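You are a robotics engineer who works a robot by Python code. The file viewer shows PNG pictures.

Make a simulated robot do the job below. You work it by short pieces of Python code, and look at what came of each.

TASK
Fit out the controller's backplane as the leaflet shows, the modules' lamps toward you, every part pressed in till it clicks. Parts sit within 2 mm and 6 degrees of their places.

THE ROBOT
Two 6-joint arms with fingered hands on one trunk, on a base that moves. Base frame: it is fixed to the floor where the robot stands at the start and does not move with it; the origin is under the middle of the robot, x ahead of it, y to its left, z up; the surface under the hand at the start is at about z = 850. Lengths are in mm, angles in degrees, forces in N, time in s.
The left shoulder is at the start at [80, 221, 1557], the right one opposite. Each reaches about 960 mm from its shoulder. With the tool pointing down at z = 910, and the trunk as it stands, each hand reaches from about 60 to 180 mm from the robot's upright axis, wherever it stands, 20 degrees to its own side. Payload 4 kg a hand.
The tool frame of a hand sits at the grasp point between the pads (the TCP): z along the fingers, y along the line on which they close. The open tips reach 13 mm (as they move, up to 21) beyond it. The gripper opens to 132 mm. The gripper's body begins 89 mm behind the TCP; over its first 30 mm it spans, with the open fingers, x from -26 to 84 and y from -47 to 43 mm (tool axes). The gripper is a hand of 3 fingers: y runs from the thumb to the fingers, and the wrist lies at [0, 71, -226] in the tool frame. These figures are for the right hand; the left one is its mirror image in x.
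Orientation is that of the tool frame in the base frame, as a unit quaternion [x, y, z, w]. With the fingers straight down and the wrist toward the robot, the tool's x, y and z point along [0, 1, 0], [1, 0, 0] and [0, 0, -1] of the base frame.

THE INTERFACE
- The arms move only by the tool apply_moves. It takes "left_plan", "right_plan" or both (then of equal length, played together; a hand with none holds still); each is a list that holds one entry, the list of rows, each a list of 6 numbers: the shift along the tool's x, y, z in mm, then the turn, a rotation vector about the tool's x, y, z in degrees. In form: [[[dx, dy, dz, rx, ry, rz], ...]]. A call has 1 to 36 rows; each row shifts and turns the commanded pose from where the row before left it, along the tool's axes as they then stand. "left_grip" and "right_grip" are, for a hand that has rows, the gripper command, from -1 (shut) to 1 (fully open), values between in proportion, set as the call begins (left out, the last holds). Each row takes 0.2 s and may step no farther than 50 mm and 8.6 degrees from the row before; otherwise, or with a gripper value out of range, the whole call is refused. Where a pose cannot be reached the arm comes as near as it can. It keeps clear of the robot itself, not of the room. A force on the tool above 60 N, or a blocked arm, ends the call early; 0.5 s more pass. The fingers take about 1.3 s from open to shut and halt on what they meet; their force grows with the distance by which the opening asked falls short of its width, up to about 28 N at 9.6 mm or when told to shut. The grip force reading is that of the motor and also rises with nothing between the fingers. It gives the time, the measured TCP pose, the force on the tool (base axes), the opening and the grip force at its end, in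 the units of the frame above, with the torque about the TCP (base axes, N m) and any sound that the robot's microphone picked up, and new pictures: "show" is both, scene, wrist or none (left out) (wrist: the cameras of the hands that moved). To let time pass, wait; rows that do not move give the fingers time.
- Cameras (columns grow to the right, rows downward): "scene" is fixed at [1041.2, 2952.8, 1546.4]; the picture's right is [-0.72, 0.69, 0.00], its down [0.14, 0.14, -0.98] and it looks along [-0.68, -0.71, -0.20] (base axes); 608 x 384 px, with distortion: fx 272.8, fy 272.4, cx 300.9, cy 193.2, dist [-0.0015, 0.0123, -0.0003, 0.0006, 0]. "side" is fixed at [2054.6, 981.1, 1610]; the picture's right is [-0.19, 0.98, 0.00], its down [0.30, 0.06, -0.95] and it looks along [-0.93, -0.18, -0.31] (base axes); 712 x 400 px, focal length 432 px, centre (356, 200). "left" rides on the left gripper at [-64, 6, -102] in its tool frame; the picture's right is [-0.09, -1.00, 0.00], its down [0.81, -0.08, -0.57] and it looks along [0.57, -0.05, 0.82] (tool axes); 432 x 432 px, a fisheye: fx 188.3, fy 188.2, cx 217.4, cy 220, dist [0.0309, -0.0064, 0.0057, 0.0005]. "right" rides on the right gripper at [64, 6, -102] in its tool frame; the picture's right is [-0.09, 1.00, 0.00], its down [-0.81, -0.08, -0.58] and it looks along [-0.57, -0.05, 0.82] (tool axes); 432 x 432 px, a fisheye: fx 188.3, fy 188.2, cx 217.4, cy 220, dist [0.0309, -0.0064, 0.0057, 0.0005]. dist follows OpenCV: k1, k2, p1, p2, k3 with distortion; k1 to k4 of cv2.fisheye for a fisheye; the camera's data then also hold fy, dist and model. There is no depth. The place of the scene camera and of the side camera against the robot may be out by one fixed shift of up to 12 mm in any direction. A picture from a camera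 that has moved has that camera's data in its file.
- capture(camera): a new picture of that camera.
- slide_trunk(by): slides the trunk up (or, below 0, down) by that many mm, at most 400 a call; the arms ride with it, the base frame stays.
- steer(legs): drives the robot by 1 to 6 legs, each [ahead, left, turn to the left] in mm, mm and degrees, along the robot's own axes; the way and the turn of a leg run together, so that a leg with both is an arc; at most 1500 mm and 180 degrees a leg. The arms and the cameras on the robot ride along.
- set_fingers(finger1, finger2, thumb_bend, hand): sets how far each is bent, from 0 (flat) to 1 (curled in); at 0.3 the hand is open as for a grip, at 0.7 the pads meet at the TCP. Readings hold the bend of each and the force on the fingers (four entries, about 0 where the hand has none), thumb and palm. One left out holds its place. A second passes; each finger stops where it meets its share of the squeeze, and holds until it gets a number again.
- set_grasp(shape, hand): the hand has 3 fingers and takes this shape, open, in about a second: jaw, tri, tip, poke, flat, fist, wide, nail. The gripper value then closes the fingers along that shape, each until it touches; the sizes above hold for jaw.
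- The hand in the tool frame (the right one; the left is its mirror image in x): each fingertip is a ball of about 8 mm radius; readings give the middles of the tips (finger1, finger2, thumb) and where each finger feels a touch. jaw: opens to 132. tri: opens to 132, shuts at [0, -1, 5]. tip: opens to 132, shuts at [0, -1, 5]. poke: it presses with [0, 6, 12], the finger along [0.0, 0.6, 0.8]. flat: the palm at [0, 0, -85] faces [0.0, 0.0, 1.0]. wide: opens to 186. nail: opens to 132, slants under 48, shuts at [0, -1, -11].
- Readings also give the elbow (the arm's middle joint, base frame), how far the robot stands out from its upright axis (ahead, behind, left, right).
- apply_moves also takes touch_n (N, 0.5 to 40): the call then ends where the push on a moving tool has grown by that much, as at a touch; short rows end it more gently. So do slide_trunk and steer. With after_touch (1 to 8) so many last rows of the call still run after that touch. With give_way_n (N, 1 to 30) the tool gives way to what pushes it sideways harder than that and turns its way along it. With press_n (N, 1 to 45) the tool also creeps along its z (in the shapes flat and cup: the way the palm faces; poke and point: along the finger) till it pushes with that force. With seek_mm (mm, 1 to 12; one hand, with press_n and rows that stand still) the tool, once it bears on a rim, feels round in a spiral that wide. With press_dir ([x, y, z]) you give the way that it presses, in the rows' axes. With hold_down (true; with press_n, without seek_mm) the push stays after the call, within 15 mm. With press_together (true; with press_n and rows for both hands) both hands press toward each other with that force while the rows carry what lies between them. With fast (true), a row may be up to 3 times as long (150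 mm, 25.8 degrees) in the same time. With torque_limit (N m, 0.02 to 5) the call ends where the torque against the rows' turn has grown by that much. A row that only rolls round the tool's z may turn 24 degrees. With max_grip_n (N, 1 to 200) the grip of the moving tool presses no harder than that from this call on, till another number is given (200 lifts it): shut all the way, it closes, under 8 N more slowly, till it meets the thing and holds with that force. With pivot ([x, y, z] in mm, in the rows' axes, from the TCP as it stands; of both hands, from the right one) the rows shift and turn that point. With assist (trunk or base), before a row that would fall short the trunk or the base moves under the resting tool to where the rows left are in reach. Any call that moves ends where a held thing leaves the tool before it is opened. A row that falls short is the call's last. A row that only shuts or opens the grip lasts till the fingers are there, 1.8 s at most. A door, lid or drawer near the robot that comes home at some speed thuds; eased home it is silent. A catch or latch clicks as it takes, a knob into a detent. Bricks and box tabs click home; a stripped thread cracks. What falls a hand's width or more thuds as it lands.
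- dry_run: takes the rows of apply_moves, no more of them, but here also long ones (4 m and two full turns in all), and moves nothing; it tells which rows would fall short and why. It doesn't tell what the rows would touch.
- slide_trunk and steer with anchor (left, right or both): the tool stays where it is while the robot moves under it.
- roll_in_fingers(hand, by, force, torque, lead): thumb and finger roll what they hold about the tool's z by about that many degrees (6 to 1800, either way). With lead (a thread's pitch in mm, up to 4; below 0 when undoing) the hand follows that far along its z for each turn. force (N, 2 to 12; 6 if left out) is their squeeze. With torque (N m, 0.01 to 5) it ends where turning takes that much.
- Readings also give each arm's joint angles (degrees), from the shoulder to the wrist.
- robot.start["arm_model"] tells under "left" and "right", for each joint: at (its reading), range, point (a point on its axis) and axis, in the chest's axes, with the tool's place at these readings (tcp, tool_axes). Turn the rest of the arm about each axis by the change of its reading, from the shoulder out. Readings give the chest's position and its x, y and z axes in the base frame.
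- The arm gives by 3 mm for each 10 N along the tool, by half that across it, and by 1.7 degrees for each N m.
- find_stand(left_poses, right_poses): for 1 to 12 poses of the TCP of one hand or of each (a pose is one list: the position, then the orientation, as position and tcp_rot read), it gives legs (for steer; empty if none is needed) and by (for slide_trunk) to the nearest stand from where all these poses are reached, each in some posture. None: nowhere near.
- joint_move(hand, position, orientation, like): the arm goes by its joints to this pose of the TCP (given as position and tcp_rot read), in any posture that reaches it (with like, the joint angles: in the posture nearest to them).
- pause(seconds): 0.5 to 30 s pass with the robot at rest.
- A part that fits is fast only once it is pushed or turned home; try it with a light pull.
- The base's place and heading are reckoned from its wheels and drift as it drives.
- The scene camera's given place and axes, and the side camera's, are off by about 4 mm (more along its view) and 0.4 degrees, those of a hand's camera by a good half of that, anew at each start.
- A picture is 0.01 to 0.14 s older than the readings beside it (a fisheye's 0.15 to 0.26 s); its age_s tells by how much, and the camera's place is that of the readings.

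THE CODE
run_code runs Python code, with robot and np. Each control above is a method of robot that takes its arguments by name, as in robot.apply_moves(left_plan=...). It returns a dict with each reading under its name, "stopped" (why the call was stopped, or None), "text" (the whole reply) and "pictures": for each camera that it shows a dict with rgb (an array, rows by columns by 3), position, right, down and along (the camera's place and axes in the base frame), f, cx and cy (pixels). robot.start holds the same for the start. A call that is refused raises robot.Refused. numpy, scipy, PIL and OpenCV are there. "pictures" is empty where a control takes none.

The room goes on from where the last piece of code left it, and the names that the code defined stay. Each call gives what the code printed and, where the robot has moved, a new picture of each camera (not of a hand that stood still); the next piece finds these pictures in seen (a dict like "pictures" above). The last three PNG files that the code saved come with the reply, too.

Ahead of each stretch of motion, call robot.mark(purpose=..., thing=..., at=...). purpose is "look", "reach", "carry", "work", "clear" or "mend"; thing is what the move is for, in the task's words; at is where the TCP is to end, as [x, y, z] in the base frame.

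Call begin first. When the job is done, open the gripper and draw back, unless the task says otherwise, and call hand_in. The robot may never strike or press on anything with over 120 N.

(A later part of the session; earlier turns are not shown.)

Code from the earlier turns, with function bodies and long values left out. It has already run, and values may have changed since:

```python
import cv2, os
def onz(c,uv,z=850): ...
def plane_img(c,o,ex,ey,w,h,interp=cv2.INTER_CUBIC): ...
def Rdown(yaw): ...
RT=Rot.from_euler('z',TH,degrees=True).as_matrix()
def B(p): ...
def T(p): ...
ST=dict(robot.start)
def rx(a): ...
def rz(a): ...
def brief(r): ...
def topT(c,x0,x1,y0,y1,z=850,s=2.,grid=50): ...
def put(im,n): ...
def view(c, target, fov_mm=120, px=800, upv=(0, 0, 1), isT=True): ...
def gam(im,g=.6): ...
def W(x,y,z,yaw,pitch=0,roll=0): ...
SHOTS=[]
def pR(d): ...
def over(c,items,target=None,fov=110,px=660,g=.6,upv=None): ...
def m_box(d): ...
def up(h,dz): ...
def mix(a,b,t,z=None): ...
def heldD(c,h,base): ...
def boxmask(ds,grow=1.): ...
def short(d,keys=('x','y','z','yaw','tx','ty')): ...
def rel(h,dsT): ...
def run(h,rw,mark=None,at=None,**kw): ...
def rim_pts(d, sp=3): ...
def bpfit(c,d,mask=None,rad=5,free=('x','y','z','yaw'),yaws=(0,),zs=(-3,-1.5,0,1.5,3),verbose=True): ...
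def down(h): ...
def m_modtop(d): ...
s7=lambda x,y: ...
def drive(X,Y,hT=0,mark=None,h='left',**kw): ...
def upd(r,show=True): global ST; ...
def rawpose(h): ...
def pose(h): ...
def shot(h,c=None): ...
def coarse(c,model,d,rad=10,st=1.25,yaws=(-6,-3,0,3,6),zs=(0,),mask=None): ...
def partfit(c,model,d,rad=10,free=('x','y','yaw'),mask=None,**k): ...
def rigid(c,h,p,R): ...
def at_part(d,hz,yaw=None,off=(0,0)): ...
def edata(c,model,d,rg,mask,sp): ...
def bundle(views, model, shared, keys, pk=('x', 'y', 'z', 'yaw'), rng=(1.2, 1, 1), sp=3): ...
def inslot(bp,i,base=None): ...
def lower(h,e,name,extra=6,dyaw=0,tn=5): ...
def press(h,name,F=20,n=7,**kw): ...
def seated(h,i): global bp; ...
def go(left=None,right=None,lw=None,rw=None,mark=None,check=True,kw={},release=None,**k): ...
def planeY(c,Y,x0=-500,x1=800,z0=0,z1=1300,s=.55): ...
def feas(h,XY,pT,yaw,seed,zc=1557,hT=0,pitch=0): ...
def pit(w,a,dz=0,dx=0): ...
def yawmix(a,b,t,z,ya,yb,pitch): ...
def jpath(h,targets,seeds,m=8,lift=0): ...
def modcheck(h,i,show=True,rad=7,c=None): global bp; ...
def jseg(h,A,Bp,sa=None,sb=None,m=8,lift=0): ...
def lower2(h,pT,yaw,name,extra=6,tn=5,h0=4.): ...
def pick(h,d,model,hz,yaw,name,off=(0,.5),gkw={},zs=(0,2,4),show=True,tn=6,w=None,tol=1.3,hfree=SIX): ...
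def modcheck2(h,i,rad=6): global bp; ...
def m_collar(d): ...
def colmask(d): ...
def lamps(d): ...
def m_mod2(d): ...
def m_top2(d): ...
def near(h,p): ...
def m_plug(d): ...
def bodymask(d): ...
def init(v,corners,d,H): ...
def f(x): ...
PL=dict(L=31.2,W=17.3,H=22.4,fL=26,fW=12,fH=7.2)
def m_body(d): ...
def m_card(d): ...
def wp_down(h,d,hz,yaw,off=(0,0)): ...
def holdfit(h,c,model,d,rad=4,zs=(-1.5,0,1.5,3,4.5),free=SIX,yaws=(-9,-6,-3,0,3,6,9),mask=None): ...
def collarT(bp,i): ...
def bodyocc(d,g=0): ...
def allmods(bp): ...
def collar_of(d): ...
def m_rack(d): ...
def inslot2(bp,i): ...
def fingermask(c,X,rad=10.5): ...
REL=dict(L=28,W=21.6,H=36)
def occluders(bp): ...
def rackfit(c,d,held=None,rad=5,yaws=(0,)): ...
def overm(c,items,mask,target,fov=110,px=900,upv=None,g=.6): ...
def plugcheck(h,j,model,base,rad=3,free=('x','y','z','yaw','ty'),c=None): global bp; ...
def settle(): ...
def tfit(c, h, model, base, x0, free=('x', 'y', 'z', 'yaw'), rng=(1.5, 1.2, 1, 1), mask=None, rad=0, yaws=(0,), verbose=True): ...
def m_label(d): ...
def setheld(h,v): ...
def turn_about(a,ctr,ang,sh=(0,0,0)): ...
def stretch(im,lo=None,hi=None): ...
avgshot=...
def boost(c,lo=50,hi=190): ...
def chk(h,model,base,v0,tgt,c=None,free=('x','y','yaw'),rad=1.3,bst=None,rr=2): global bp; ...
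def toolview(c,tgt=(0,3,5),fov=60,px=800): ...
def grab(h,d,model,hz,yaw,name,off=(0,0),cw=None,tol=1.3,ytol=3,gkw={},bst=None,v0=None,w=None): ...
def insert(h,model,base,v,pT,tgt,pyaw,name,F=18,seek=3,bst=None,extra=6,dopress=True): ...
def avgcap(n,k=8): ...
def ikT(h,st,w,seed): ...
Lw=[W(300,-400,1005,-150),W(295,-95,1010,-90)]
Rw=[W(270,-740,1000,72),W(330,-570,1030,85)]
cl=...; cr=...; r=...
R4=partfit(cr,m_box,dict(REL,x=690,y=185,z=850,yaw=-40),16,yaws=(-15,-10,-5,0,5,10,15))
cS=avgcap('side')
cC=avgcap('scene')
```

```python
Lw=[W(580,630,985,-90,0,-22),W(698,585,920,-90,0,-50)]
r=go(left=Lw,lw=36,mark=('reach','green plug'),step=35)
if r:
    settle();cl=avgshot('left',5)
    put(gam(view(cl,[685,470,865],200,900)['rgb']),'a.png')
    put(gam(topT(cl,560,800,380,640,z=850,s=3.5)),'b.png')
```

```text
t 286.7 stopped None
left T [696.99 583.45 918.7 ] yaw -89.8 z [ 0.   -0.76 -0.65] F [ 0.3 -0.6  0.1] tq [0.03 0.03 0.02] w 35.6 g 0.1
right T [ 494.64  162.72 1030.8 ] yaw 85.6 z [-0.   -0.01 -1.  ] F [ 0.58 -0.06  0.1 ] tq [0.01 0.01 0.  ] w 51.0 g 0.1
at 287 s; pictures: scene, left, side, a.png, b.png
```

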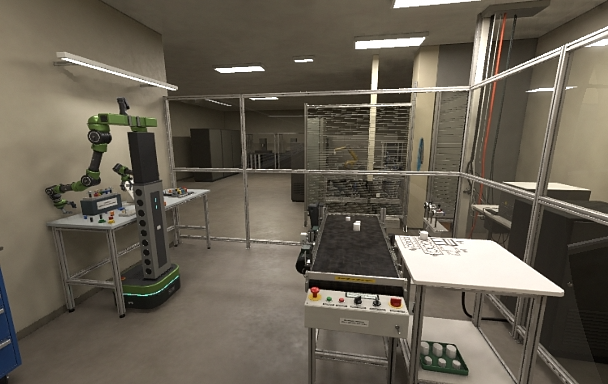

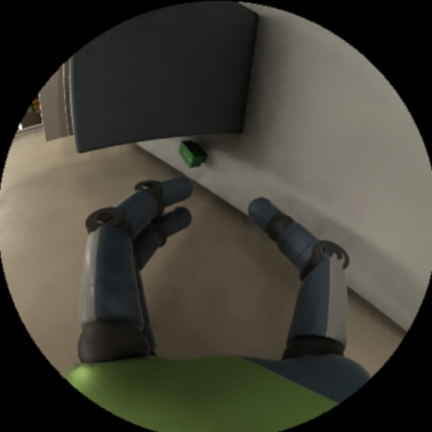

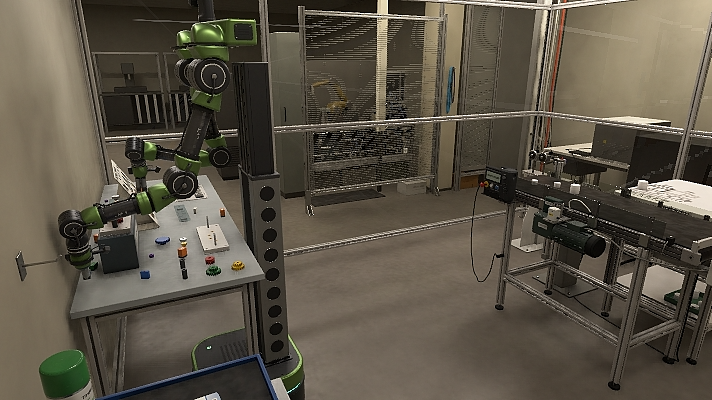

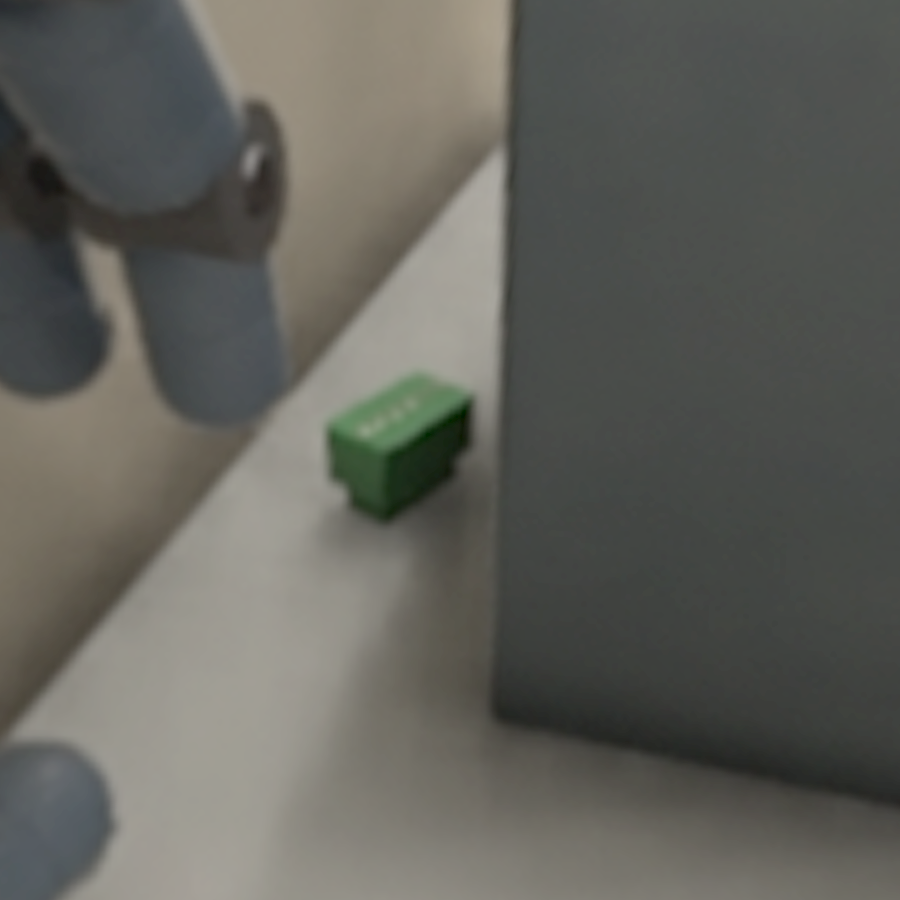

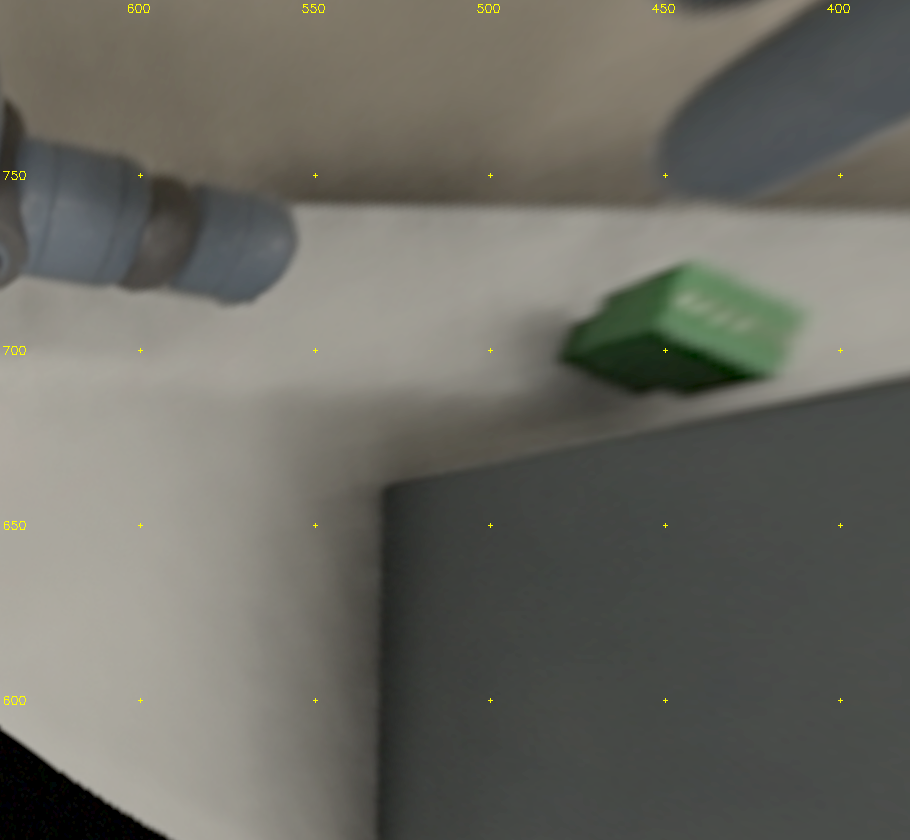

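```python
cGr=cl
Gr=partfit(cl,m_plug,dict(PL,x=699,y=464,z=850,yaw=65),8,yaws=(-12,-8,-4,0,4,8,12))
put(over(cl,[(m_plug,Gr)],fov=80,upv=(0,0,1)),'a.png')
cS=avgcap('side');cC=avgcap('scene')
put(np.hstack([gam(view(cS,[680,680,1000],420,800)['rgb'],.6),gam(view(cC,[690,660,1000],520,800)['rgb'],.6)]),'b.png')
def onplane(c,uv,axis,val):
    o=T(c['position']);p=np.array(onz(c,uv,800));d=p-o
    return o+d*(val-o[axis])/d[axis]
im=plane_img(cl,B([800,531,1080]),B([-1/3,0,0]),B([0,0,-1/3]),900,720).copy()
for x in range(500,800,25):
    for z in range(850,1080,25):
        cv2.drawMarker(im,(int((800-x)*3),int((1080-z)*3)),(255,255,0),cv2.MARKER_CROSS,5,1)
    cv2.putText(im,str(x),(int((800-x)*3)-12,12),0,.4,(255,255,0),1)
for z in range(850,1080,25): cv2.putText(im,str(z),(2,int((1080-z)*3)+4),0,.4,(255,255,0),1)
put(gam(im),'c.png')
```

```text
fit {'x': 697.07, 'y': 467.15, 'z': 850.0, 'yaw': 67.03}
at 287 s; pictures: a.png, b.png, c.png
```

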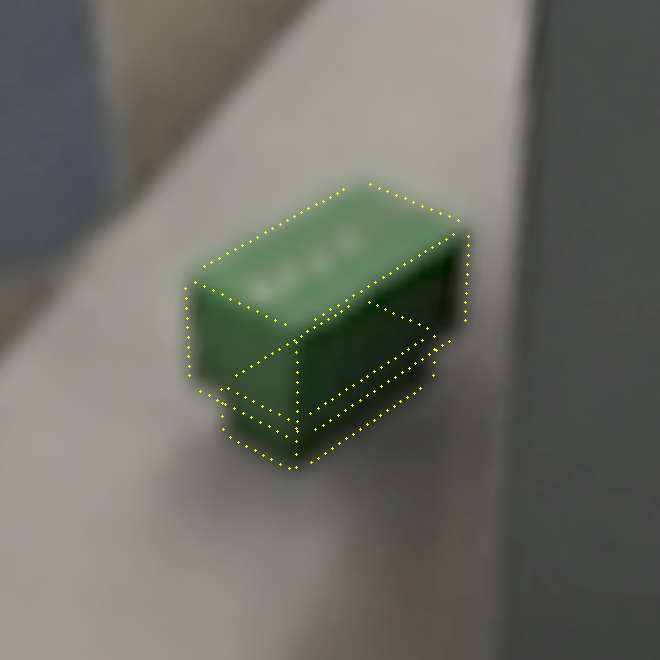

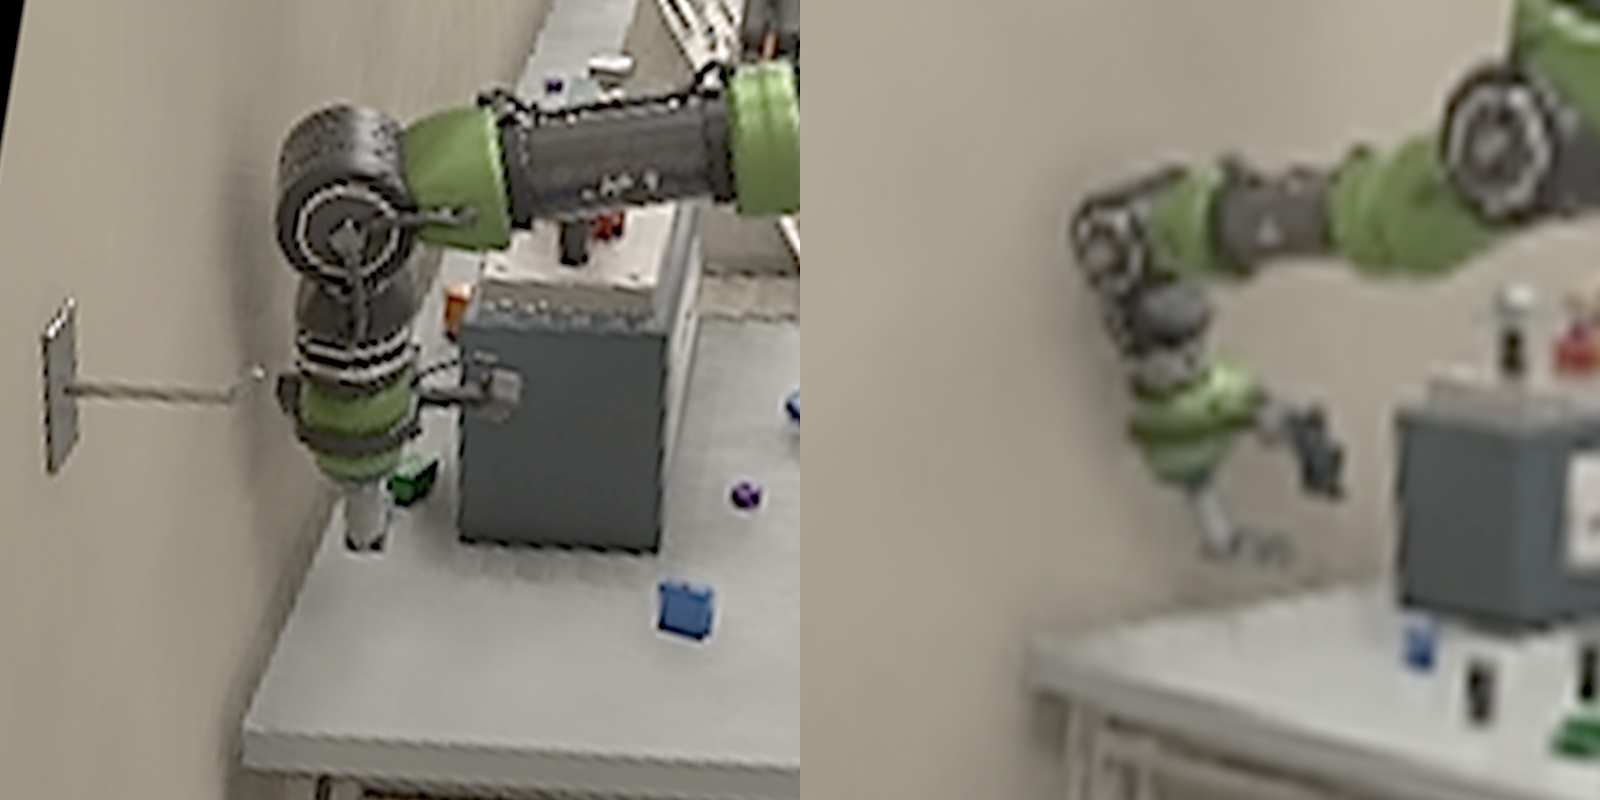

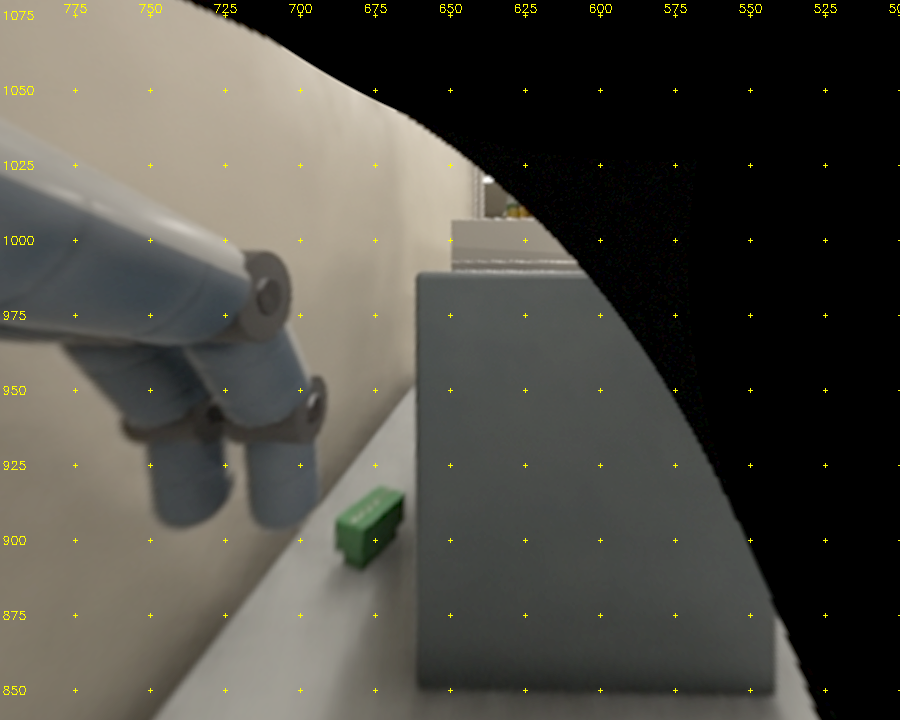

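```python
print(ST['left_bend'],ST['left_fingertips'],ST['right_bend'],ST['right_fingertips'])
def toolplane(c,x,s=5):
    p,R=c['tool']
    im=plane_img(c,p+R@np.array([x,100,-120.]),R@np.array([0,-1/s,0]),R@np.array([0,0,1/s]),int(200*s),int(150*s)).copy()
    im=gam(im,.6).copy()
    for y in range(-100,101,20):
        for z in range(-120,31,20):
            cv2.drawMarker(im,(int((100-y)*s),int((z+120)*s)),(255,255,0),cv2.MARKER_CROSS,5,1)
        cv2.putText(im,str(y),(int((100-y)*s)-10,12),0,.4,(255,255,0),1)
    for z in range(-120,31,20): cv2.putText(im,str(z),(2,int((z+120)*s)+4),0,.4,(255,255,0),1)
    return im
a=toolplane(cl,-12);b=toolplane(cl,0)
put(np.hstack([a[:,:500],b[:,500:]]),'a.png')
cH=[s for s in SHOTS if s['tips'][1][1]<1.5 and abs(T(s['tool'][0])[0]-205)<3][-1];print(cH['tips'])
a=toolplane(cH,-12);b=toolplane(cH,12)
put(np.hstack([a,b]),'b.png')
```

```text
[0.59, 0.59, 0.59] [[-12.0, 25.7, 5.5], [12.7, 25.3, 6.5], [-0.5, -27.0, 4.3]] [0.55, 0.54, 0.55] [[12.0, 32.3, 5.8], [-11.9, 34.3, 4.4], [-0.2, -33.9, 4.3]]
[[-11.9  22.2   5.1]
 [ 12.    0.4   1.7]
 [  0.8 -18.6   1.1]]
at 287 s; pictures: a.png, b.png
```

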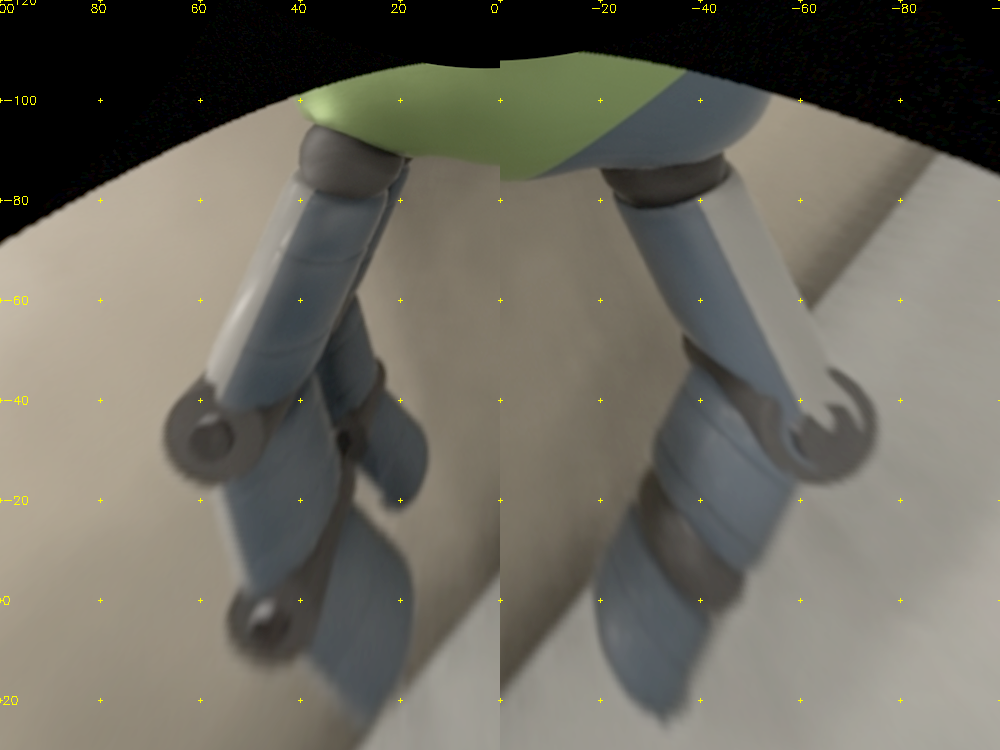

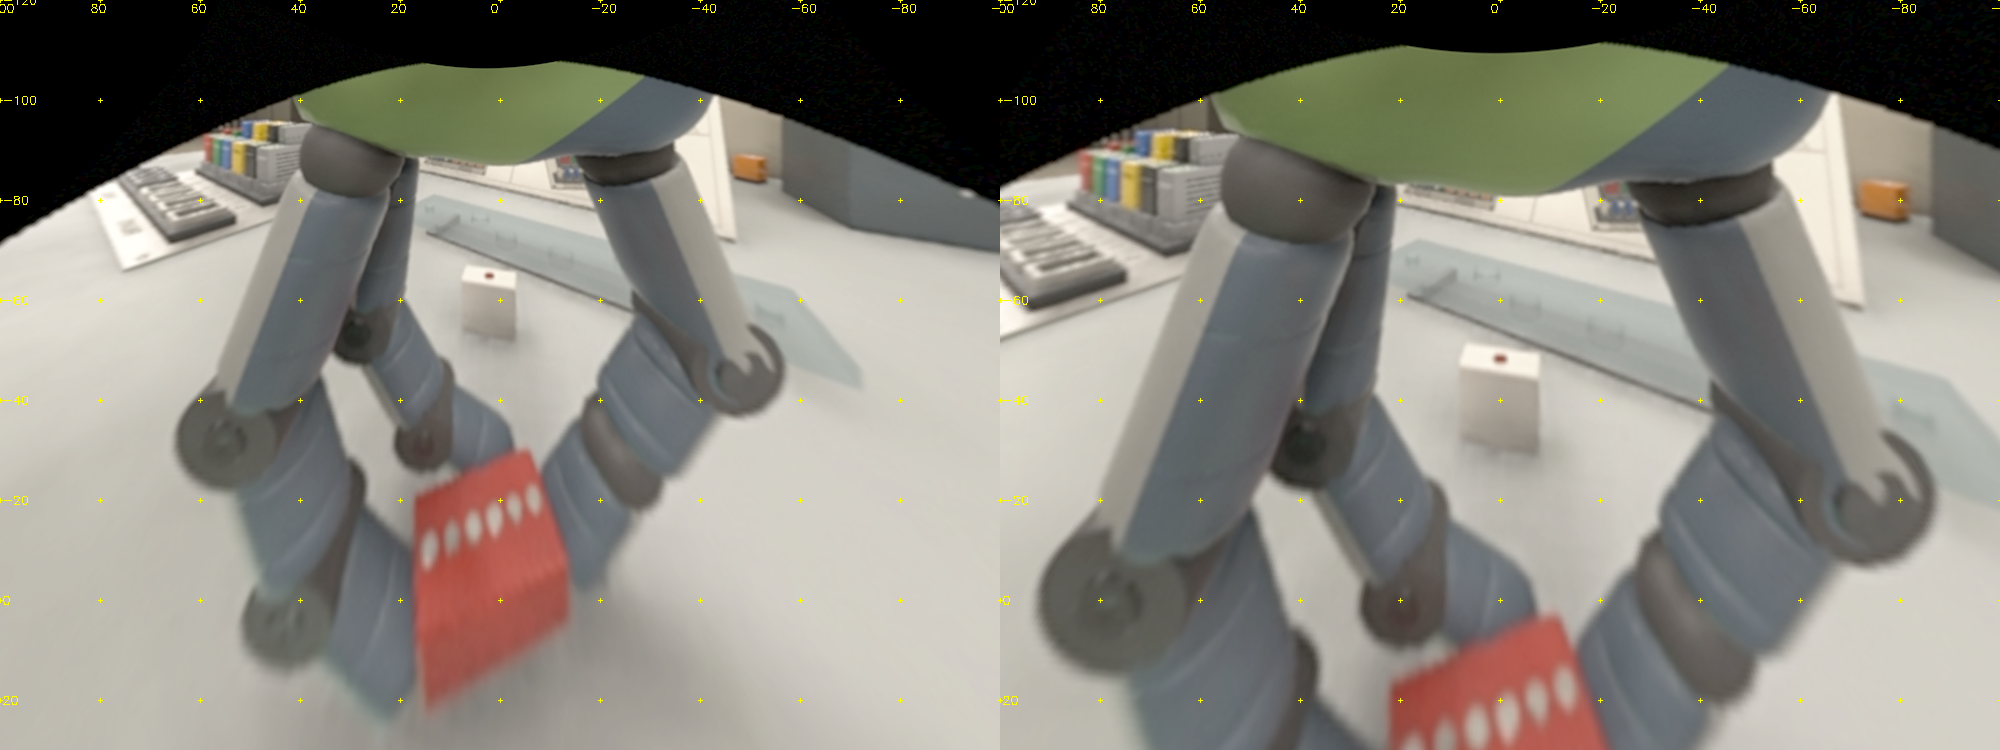

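```python
robot.mark(purpose='reach',thing='green plug',at=[float(x) for x in pose('left')[0]])
r=upd(robot.set_fingers(finger1=.6,finger2=.6,thumb_bend=.88,hand='left'),False);brief(r)
settle();print(ST['left_bend'],ST['left_fingertips'],ST['left_finger forces'])
cl=avgshot('left',3)
put(np.hstack([toolplane(cl,-12),toolplane(cl,0)]),'a.png')
```

```text
t 288.2 stopped None
left T [697.43 583.37 918.8 ] yaw -89.6 z [ 0.   -0.77 -0.64] F [ 0.44 -0.08  0.7 ] tq [ 0.05 -0.01  0.  ] w 7.1 g 0.0
right T [ 495.28  162.74 1030.6 ] yaw 85.6 z [-0.   -0.01 -1.  ] F [0.4 0.7 0. ] tq [-0.02  0.01 -0.02] w 51.0 g 0.0
[0.6, 0.6, 0.88] [[-12.1, 25.7, 4.6], [11.8, 24.5, 4.5], [-0.1, 15.4, -10.1]] [0.0, 0.0, 0.0, 0.0, 0.0, 0.1]
at 289 s; pictures: scene, left, side, a.png
```

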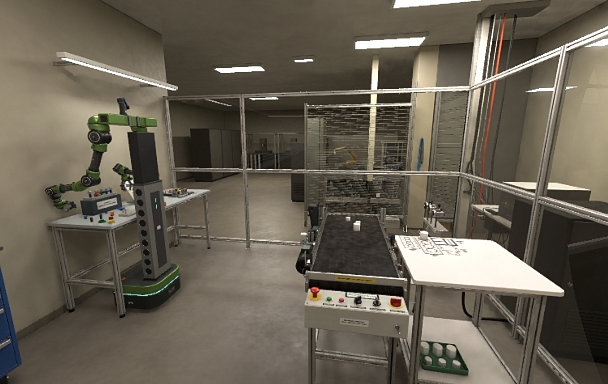

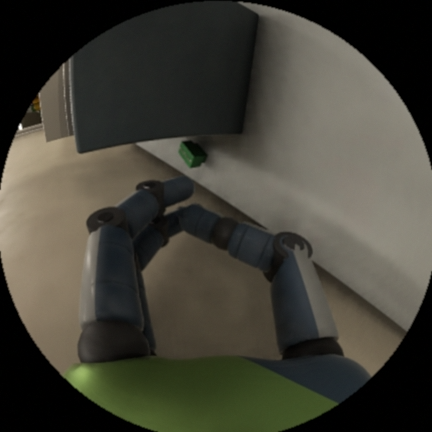

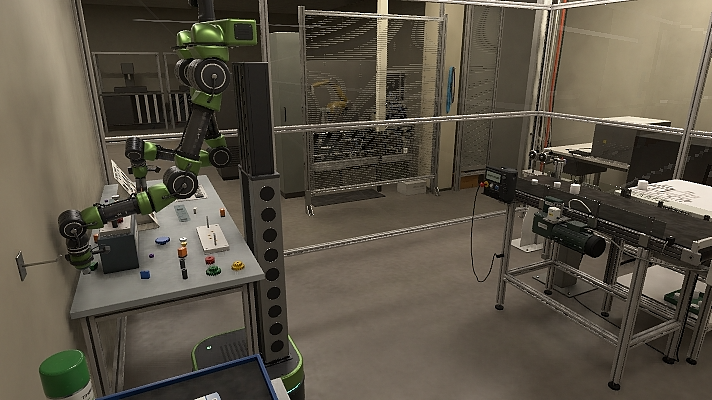

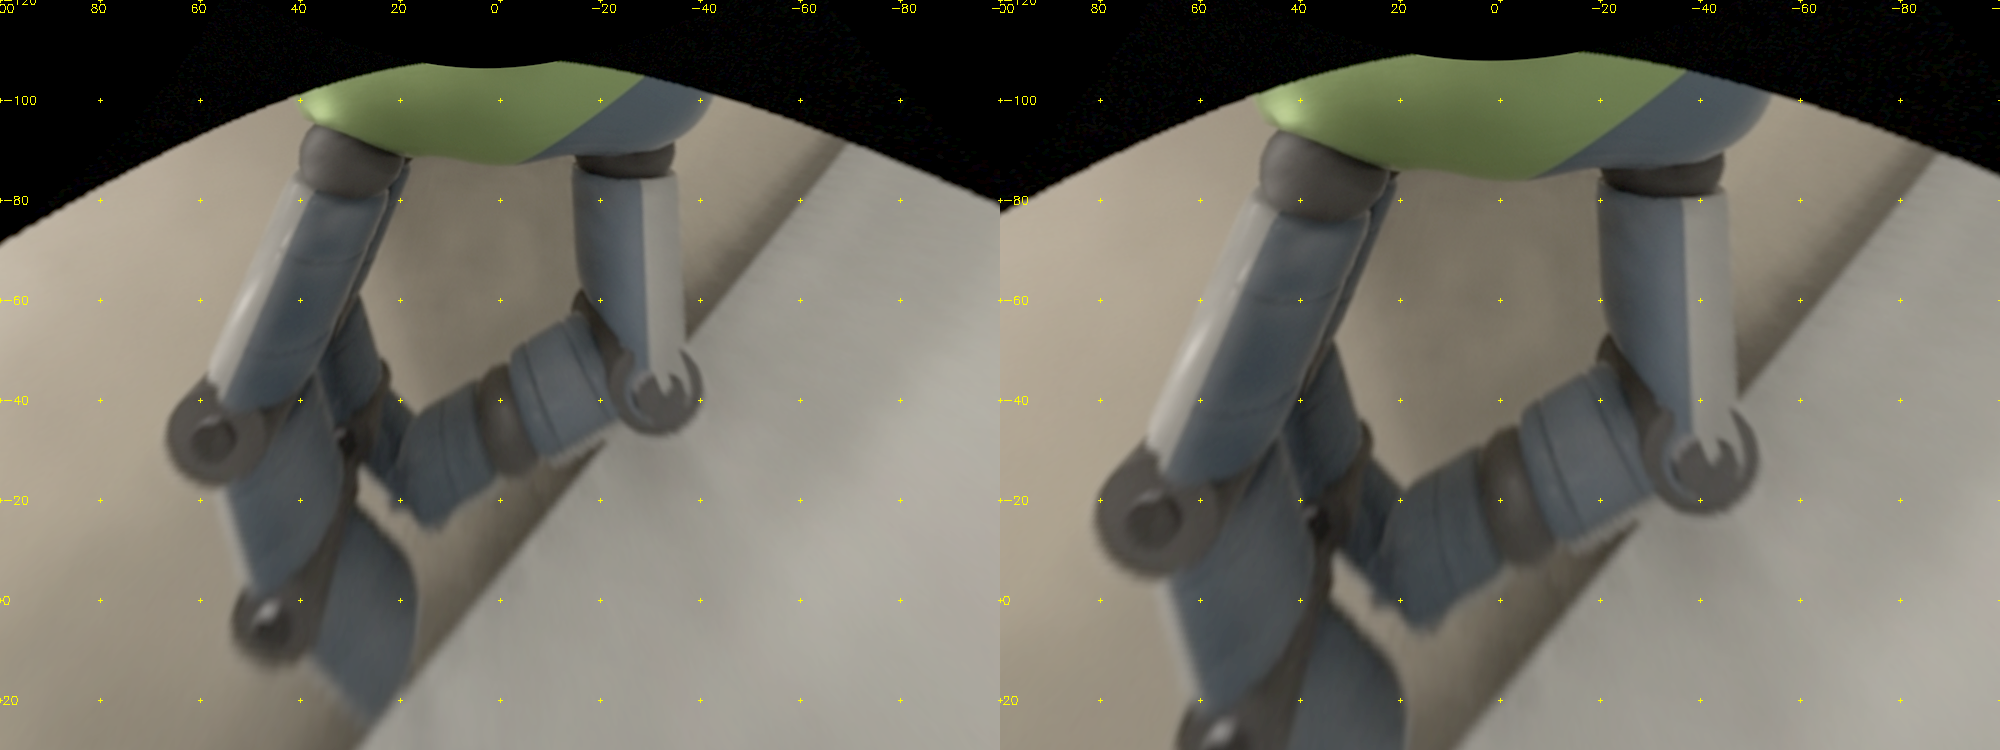

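```python
robot.mark(purpose='reach',thing='green plug',at=[float(x) for x in pose('left')[0]])
r=upd(robot.set_fingers(thumb_bend=1.0,hand='left'),False)
print(ST['left_bend'],ST['left_fingertips'],ST['left_finger forces'])
tp=np.array([0,25.1,4.6])
def tipW(x,y,z,t=55,yw=-3):
    R=RT@rz(yw)@rx(-t)@Rdown(-90);return (B([x,y,z])-R@tp,R)
def tipnow():
    p,R=pose('left');return T(p+R@tp)
print(tipnow())
r=go(left=[tipW(695,535,905),tipW(694.5,505,895)],mark=('reach','green plug'),step=15)
settle();cl=avgshot('left',3);print(tipnow())
Gr2=partfit(cl,m_plug,Gr,3,yaws=(-3,0,3))
put(over(cl,[(m_plug,Gr2)],fov=100,upv=(0,0,1)),'a.png')
put(gam(view(avgcap('side',4),[680,600,950],360,900)['rgb'],.6),'b.png')
```

```text
[0.6, 0.6, 1.0] [[-12.1, 25.7, 4.6], [11.8, 24.5, 4.5], [0.0, 26.5, -24.8]] [0.0, 0.0, 0.1, 0.1, 0.1, 0.1]
[697.55 563.68 935.03]
t 291.6 stopped None
left T [695.28 524.91 877.1 ] yaw -93.7 z [-0.05 -0.82 -0.57] F [ 0.4 -0.3  0. ] tq [ 0.01  0.02 -0.01] w 17.5 g 0.0
right T [ 495.36  162.68 1030.6 ] yaw 85.6 z [-0.   -0.01 -1.  ] F [ 0.44 -0.08  0.7 ] tq [-0.04 -0.02 -0.04] w 51.0 g 0.0
[693.76 506.71 895.74]
fit {'x': 697.21, 'y': 467.67, 'z': 850.0, 'yaw': 64.57}
at 292 s; pictures: scene, left, side, a.png, b.png
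```

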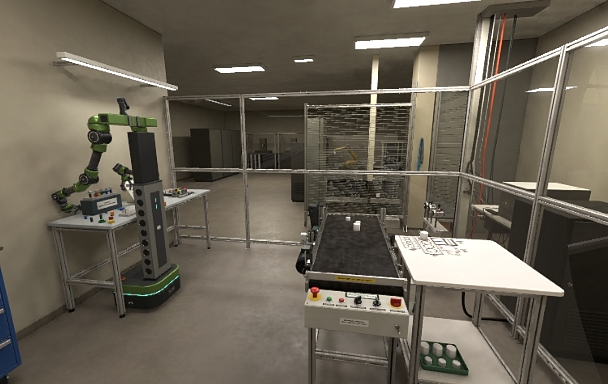

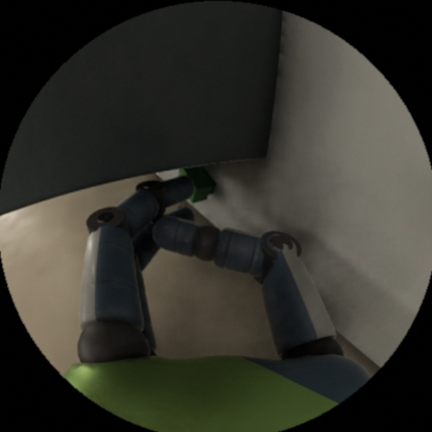

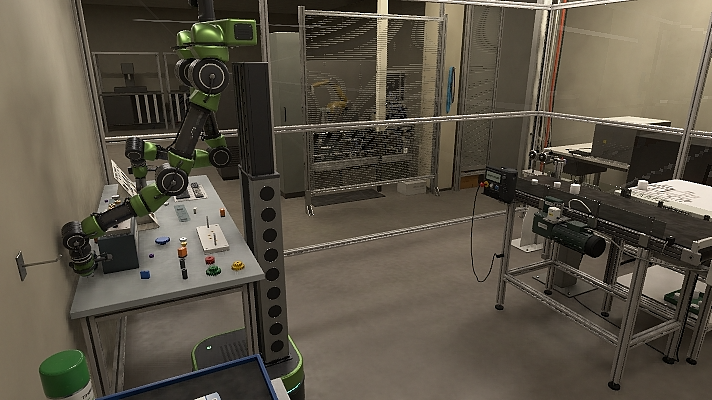

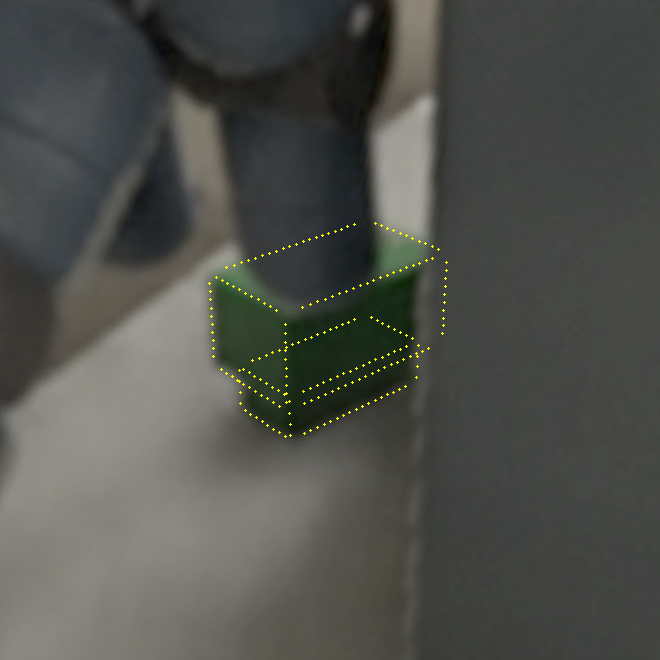

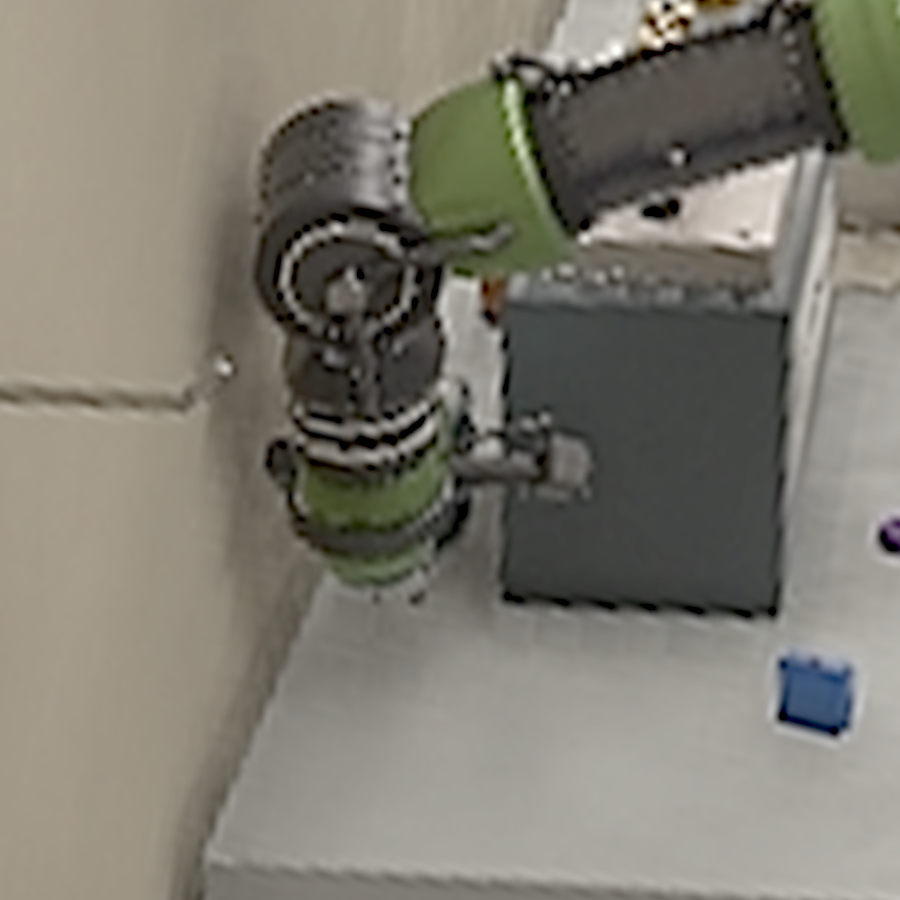

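```python
r=go(left=[tipW(693.9,475,890),tipW(693.9,459.6,887)],mark=('reach','green plug'),step=8,kw=dict(touch_n=3))
settle();cl=avgshot('left',2);print(tipnow())
if not r['stopped']:
    r=go(left=[tipW(693.9,459.6,876.5)],mark=('reach','green plug'),step=2,kw=dict(touch_n=2))
    settle();cl=avgshot('left',2);print(tipnow(),ST['left_fingertips'],ST['left_finger forces'],ST['left_touch'],T(np.array(ST['left_force'])))
```

```text
t 295.2 stopped None
left T [695.54 476.51 869.6 ] yaw -93.1 z [-0.04 -0.82 -0.57] F [ 1.1 -0.7 -0.3] tq [0.03 0.   0.02] w 17.5 g 0.1
right T [ 495.24  162.52 1030.5 ] yaw 85.6 z [-0.   -0.01 -1.  ] F [0.16 0.38 0.2 ] tq [ 0.   -0.01  0.  ] w 51.0 g 0.0
[693.93 458.61 887.53]
t 297.6 stopped stopped in row 7 (left hand): the force on the tool changed by as much as was asked; the commanded pose now lies on the row's line, as far along as the tool got
left T [696.36 478.27 863.3 ] yaw -93.2 z [-0.04 -0.82 -0.57] F [-1.12  0.34  3.  ] tq [-0.1   0.07  0.04] w 18.5 g 2.3
right T [ 495.18  162.44 1030.5 ] yaw 85.6 z [-0.   -0.01 -1.  ] F [ 0.46 -0.22  0.8 ] tq [-0.03  0.04 -0.01] w 51.0 g 0.1
  >> stopped in row 7 (left hand): the force on the tool changed by as much as was asked; the commanded pose now lies on the row's line, as far along as the tool got
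[693.48 458.65 881.73] [[-12.0, 23.9, 3.8], [12.3, 24.6, 4.9], [0.0, 26.5, -24.8]] [0.7, 0.3, 0.1, 0.0, 0.0, 0.0] [[-11.7, 18.0, 8.0], None, None] [ 0.18 -0.26  1.1 ]
at 298 s; pictures: scene, left, side
```

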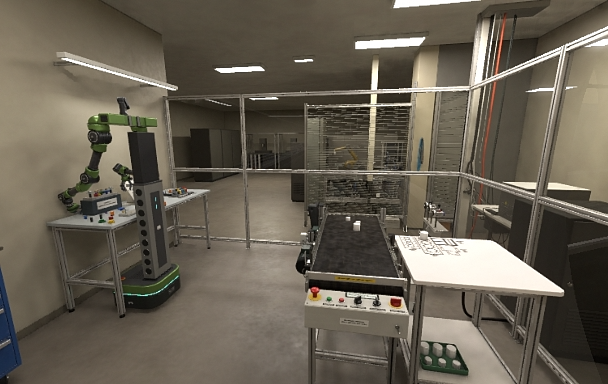

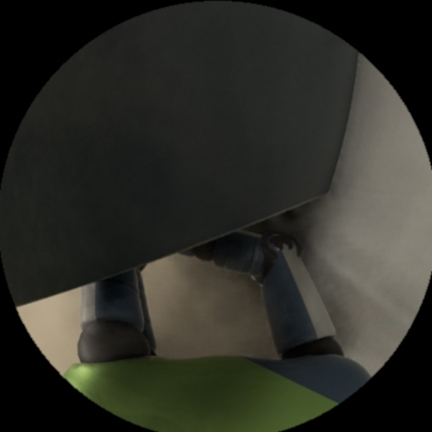

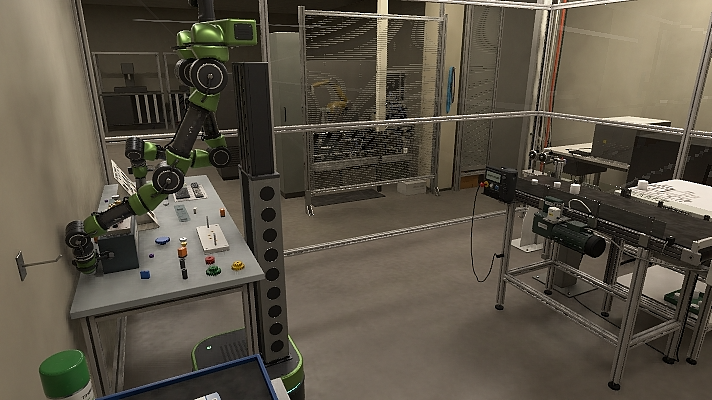

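```python
def touchT(h):
    p,R=pose(h);return [None if t is None else T(p+R@np.array(t)).round(1) for t in ST[h+'_touch']]
rw=[[0.]*6]*3+rel('left',[[0,2,0]]+[[-.3,4,0]]*6)
r=run('left',rw,mark=('carry','green plug'),at=pose('left')[0]+B([-2,26,0]),press_n=3,press_dir=down('left'))
print(ST['left_finger forces'],ST['left_touch'],T(np.array(ST['left_force'])))
cl=avgshot('left',2);print(tipnow(),touchT('left'))
put(gam(view(cl,tipnow()+[0,10,-10],120,800)['rgb'],.45),'a.png')
```

```text
t 300.7 stopped None
left T [692.85 503.63 861.9 ] yaw -93.0 z [-0.04 -0.82 -0.57] F [0.96 0.28 0.6 ] tq [0.02 0.03 0.  ] w 17.3 g 0.1
right T [ 495.44  162.62 1030.6 ] yaw 85.6 z [-0.   -0.01 -1.  ] F [ 0.22 -0.04 -0.4 ] tq [0.01 0.01 0.  ] w 51.0 g 0.1
[0.0, 0.1, 0.0, 0.0, 0.0, 0.0] [[-11.7, 18.0, 8.0], None, None] [0.96 0.28 0.6 ]
[691.49 485.84 880.04] [array([679.9, 487.7, 872.2]), None, None]
at 301 s; pictures: scene, left, side, a.png
```

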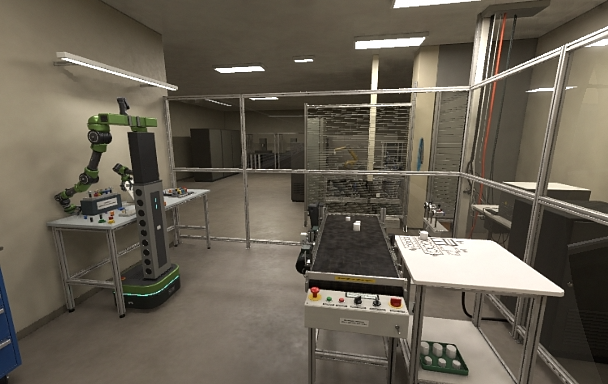

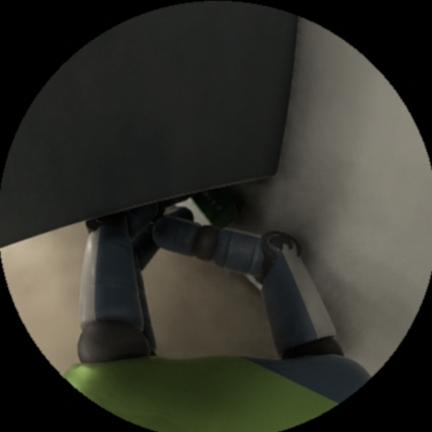

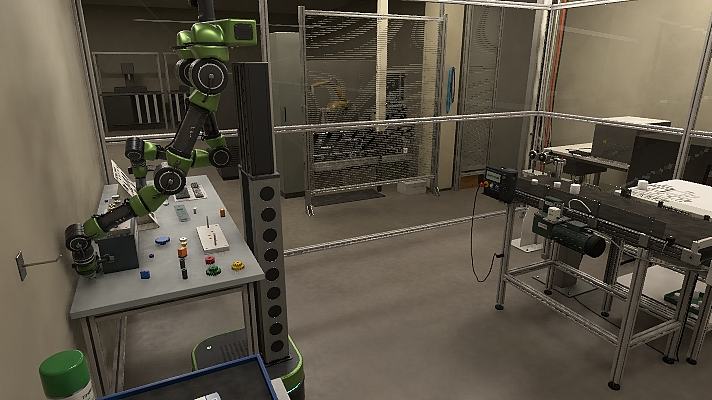

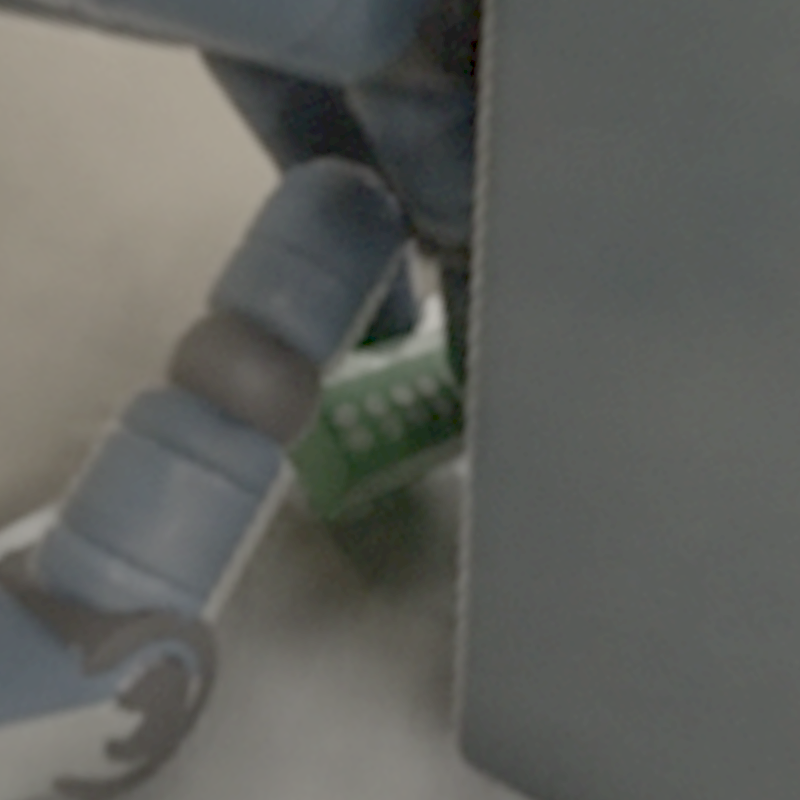

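```python
settle();cl=avgshot('left',6);print(tipnow(),ST['left_finger forces'],ST.get('heard'))
put(gam(view(cl,tipnow()+[0,10,-10],120,800)['rgb'],.45),'a.png')
put(gam(view(avgcap('side',4),[680,520,900],250,800)['rgb'],.6),'b.png')
```

```text
[691.5  485.6  880.08] [0.0, 0.0, 0.0, 0.0, 0.0, 0.1] snap
at 302 s; pictures: scene, side, a.png, b.png
```

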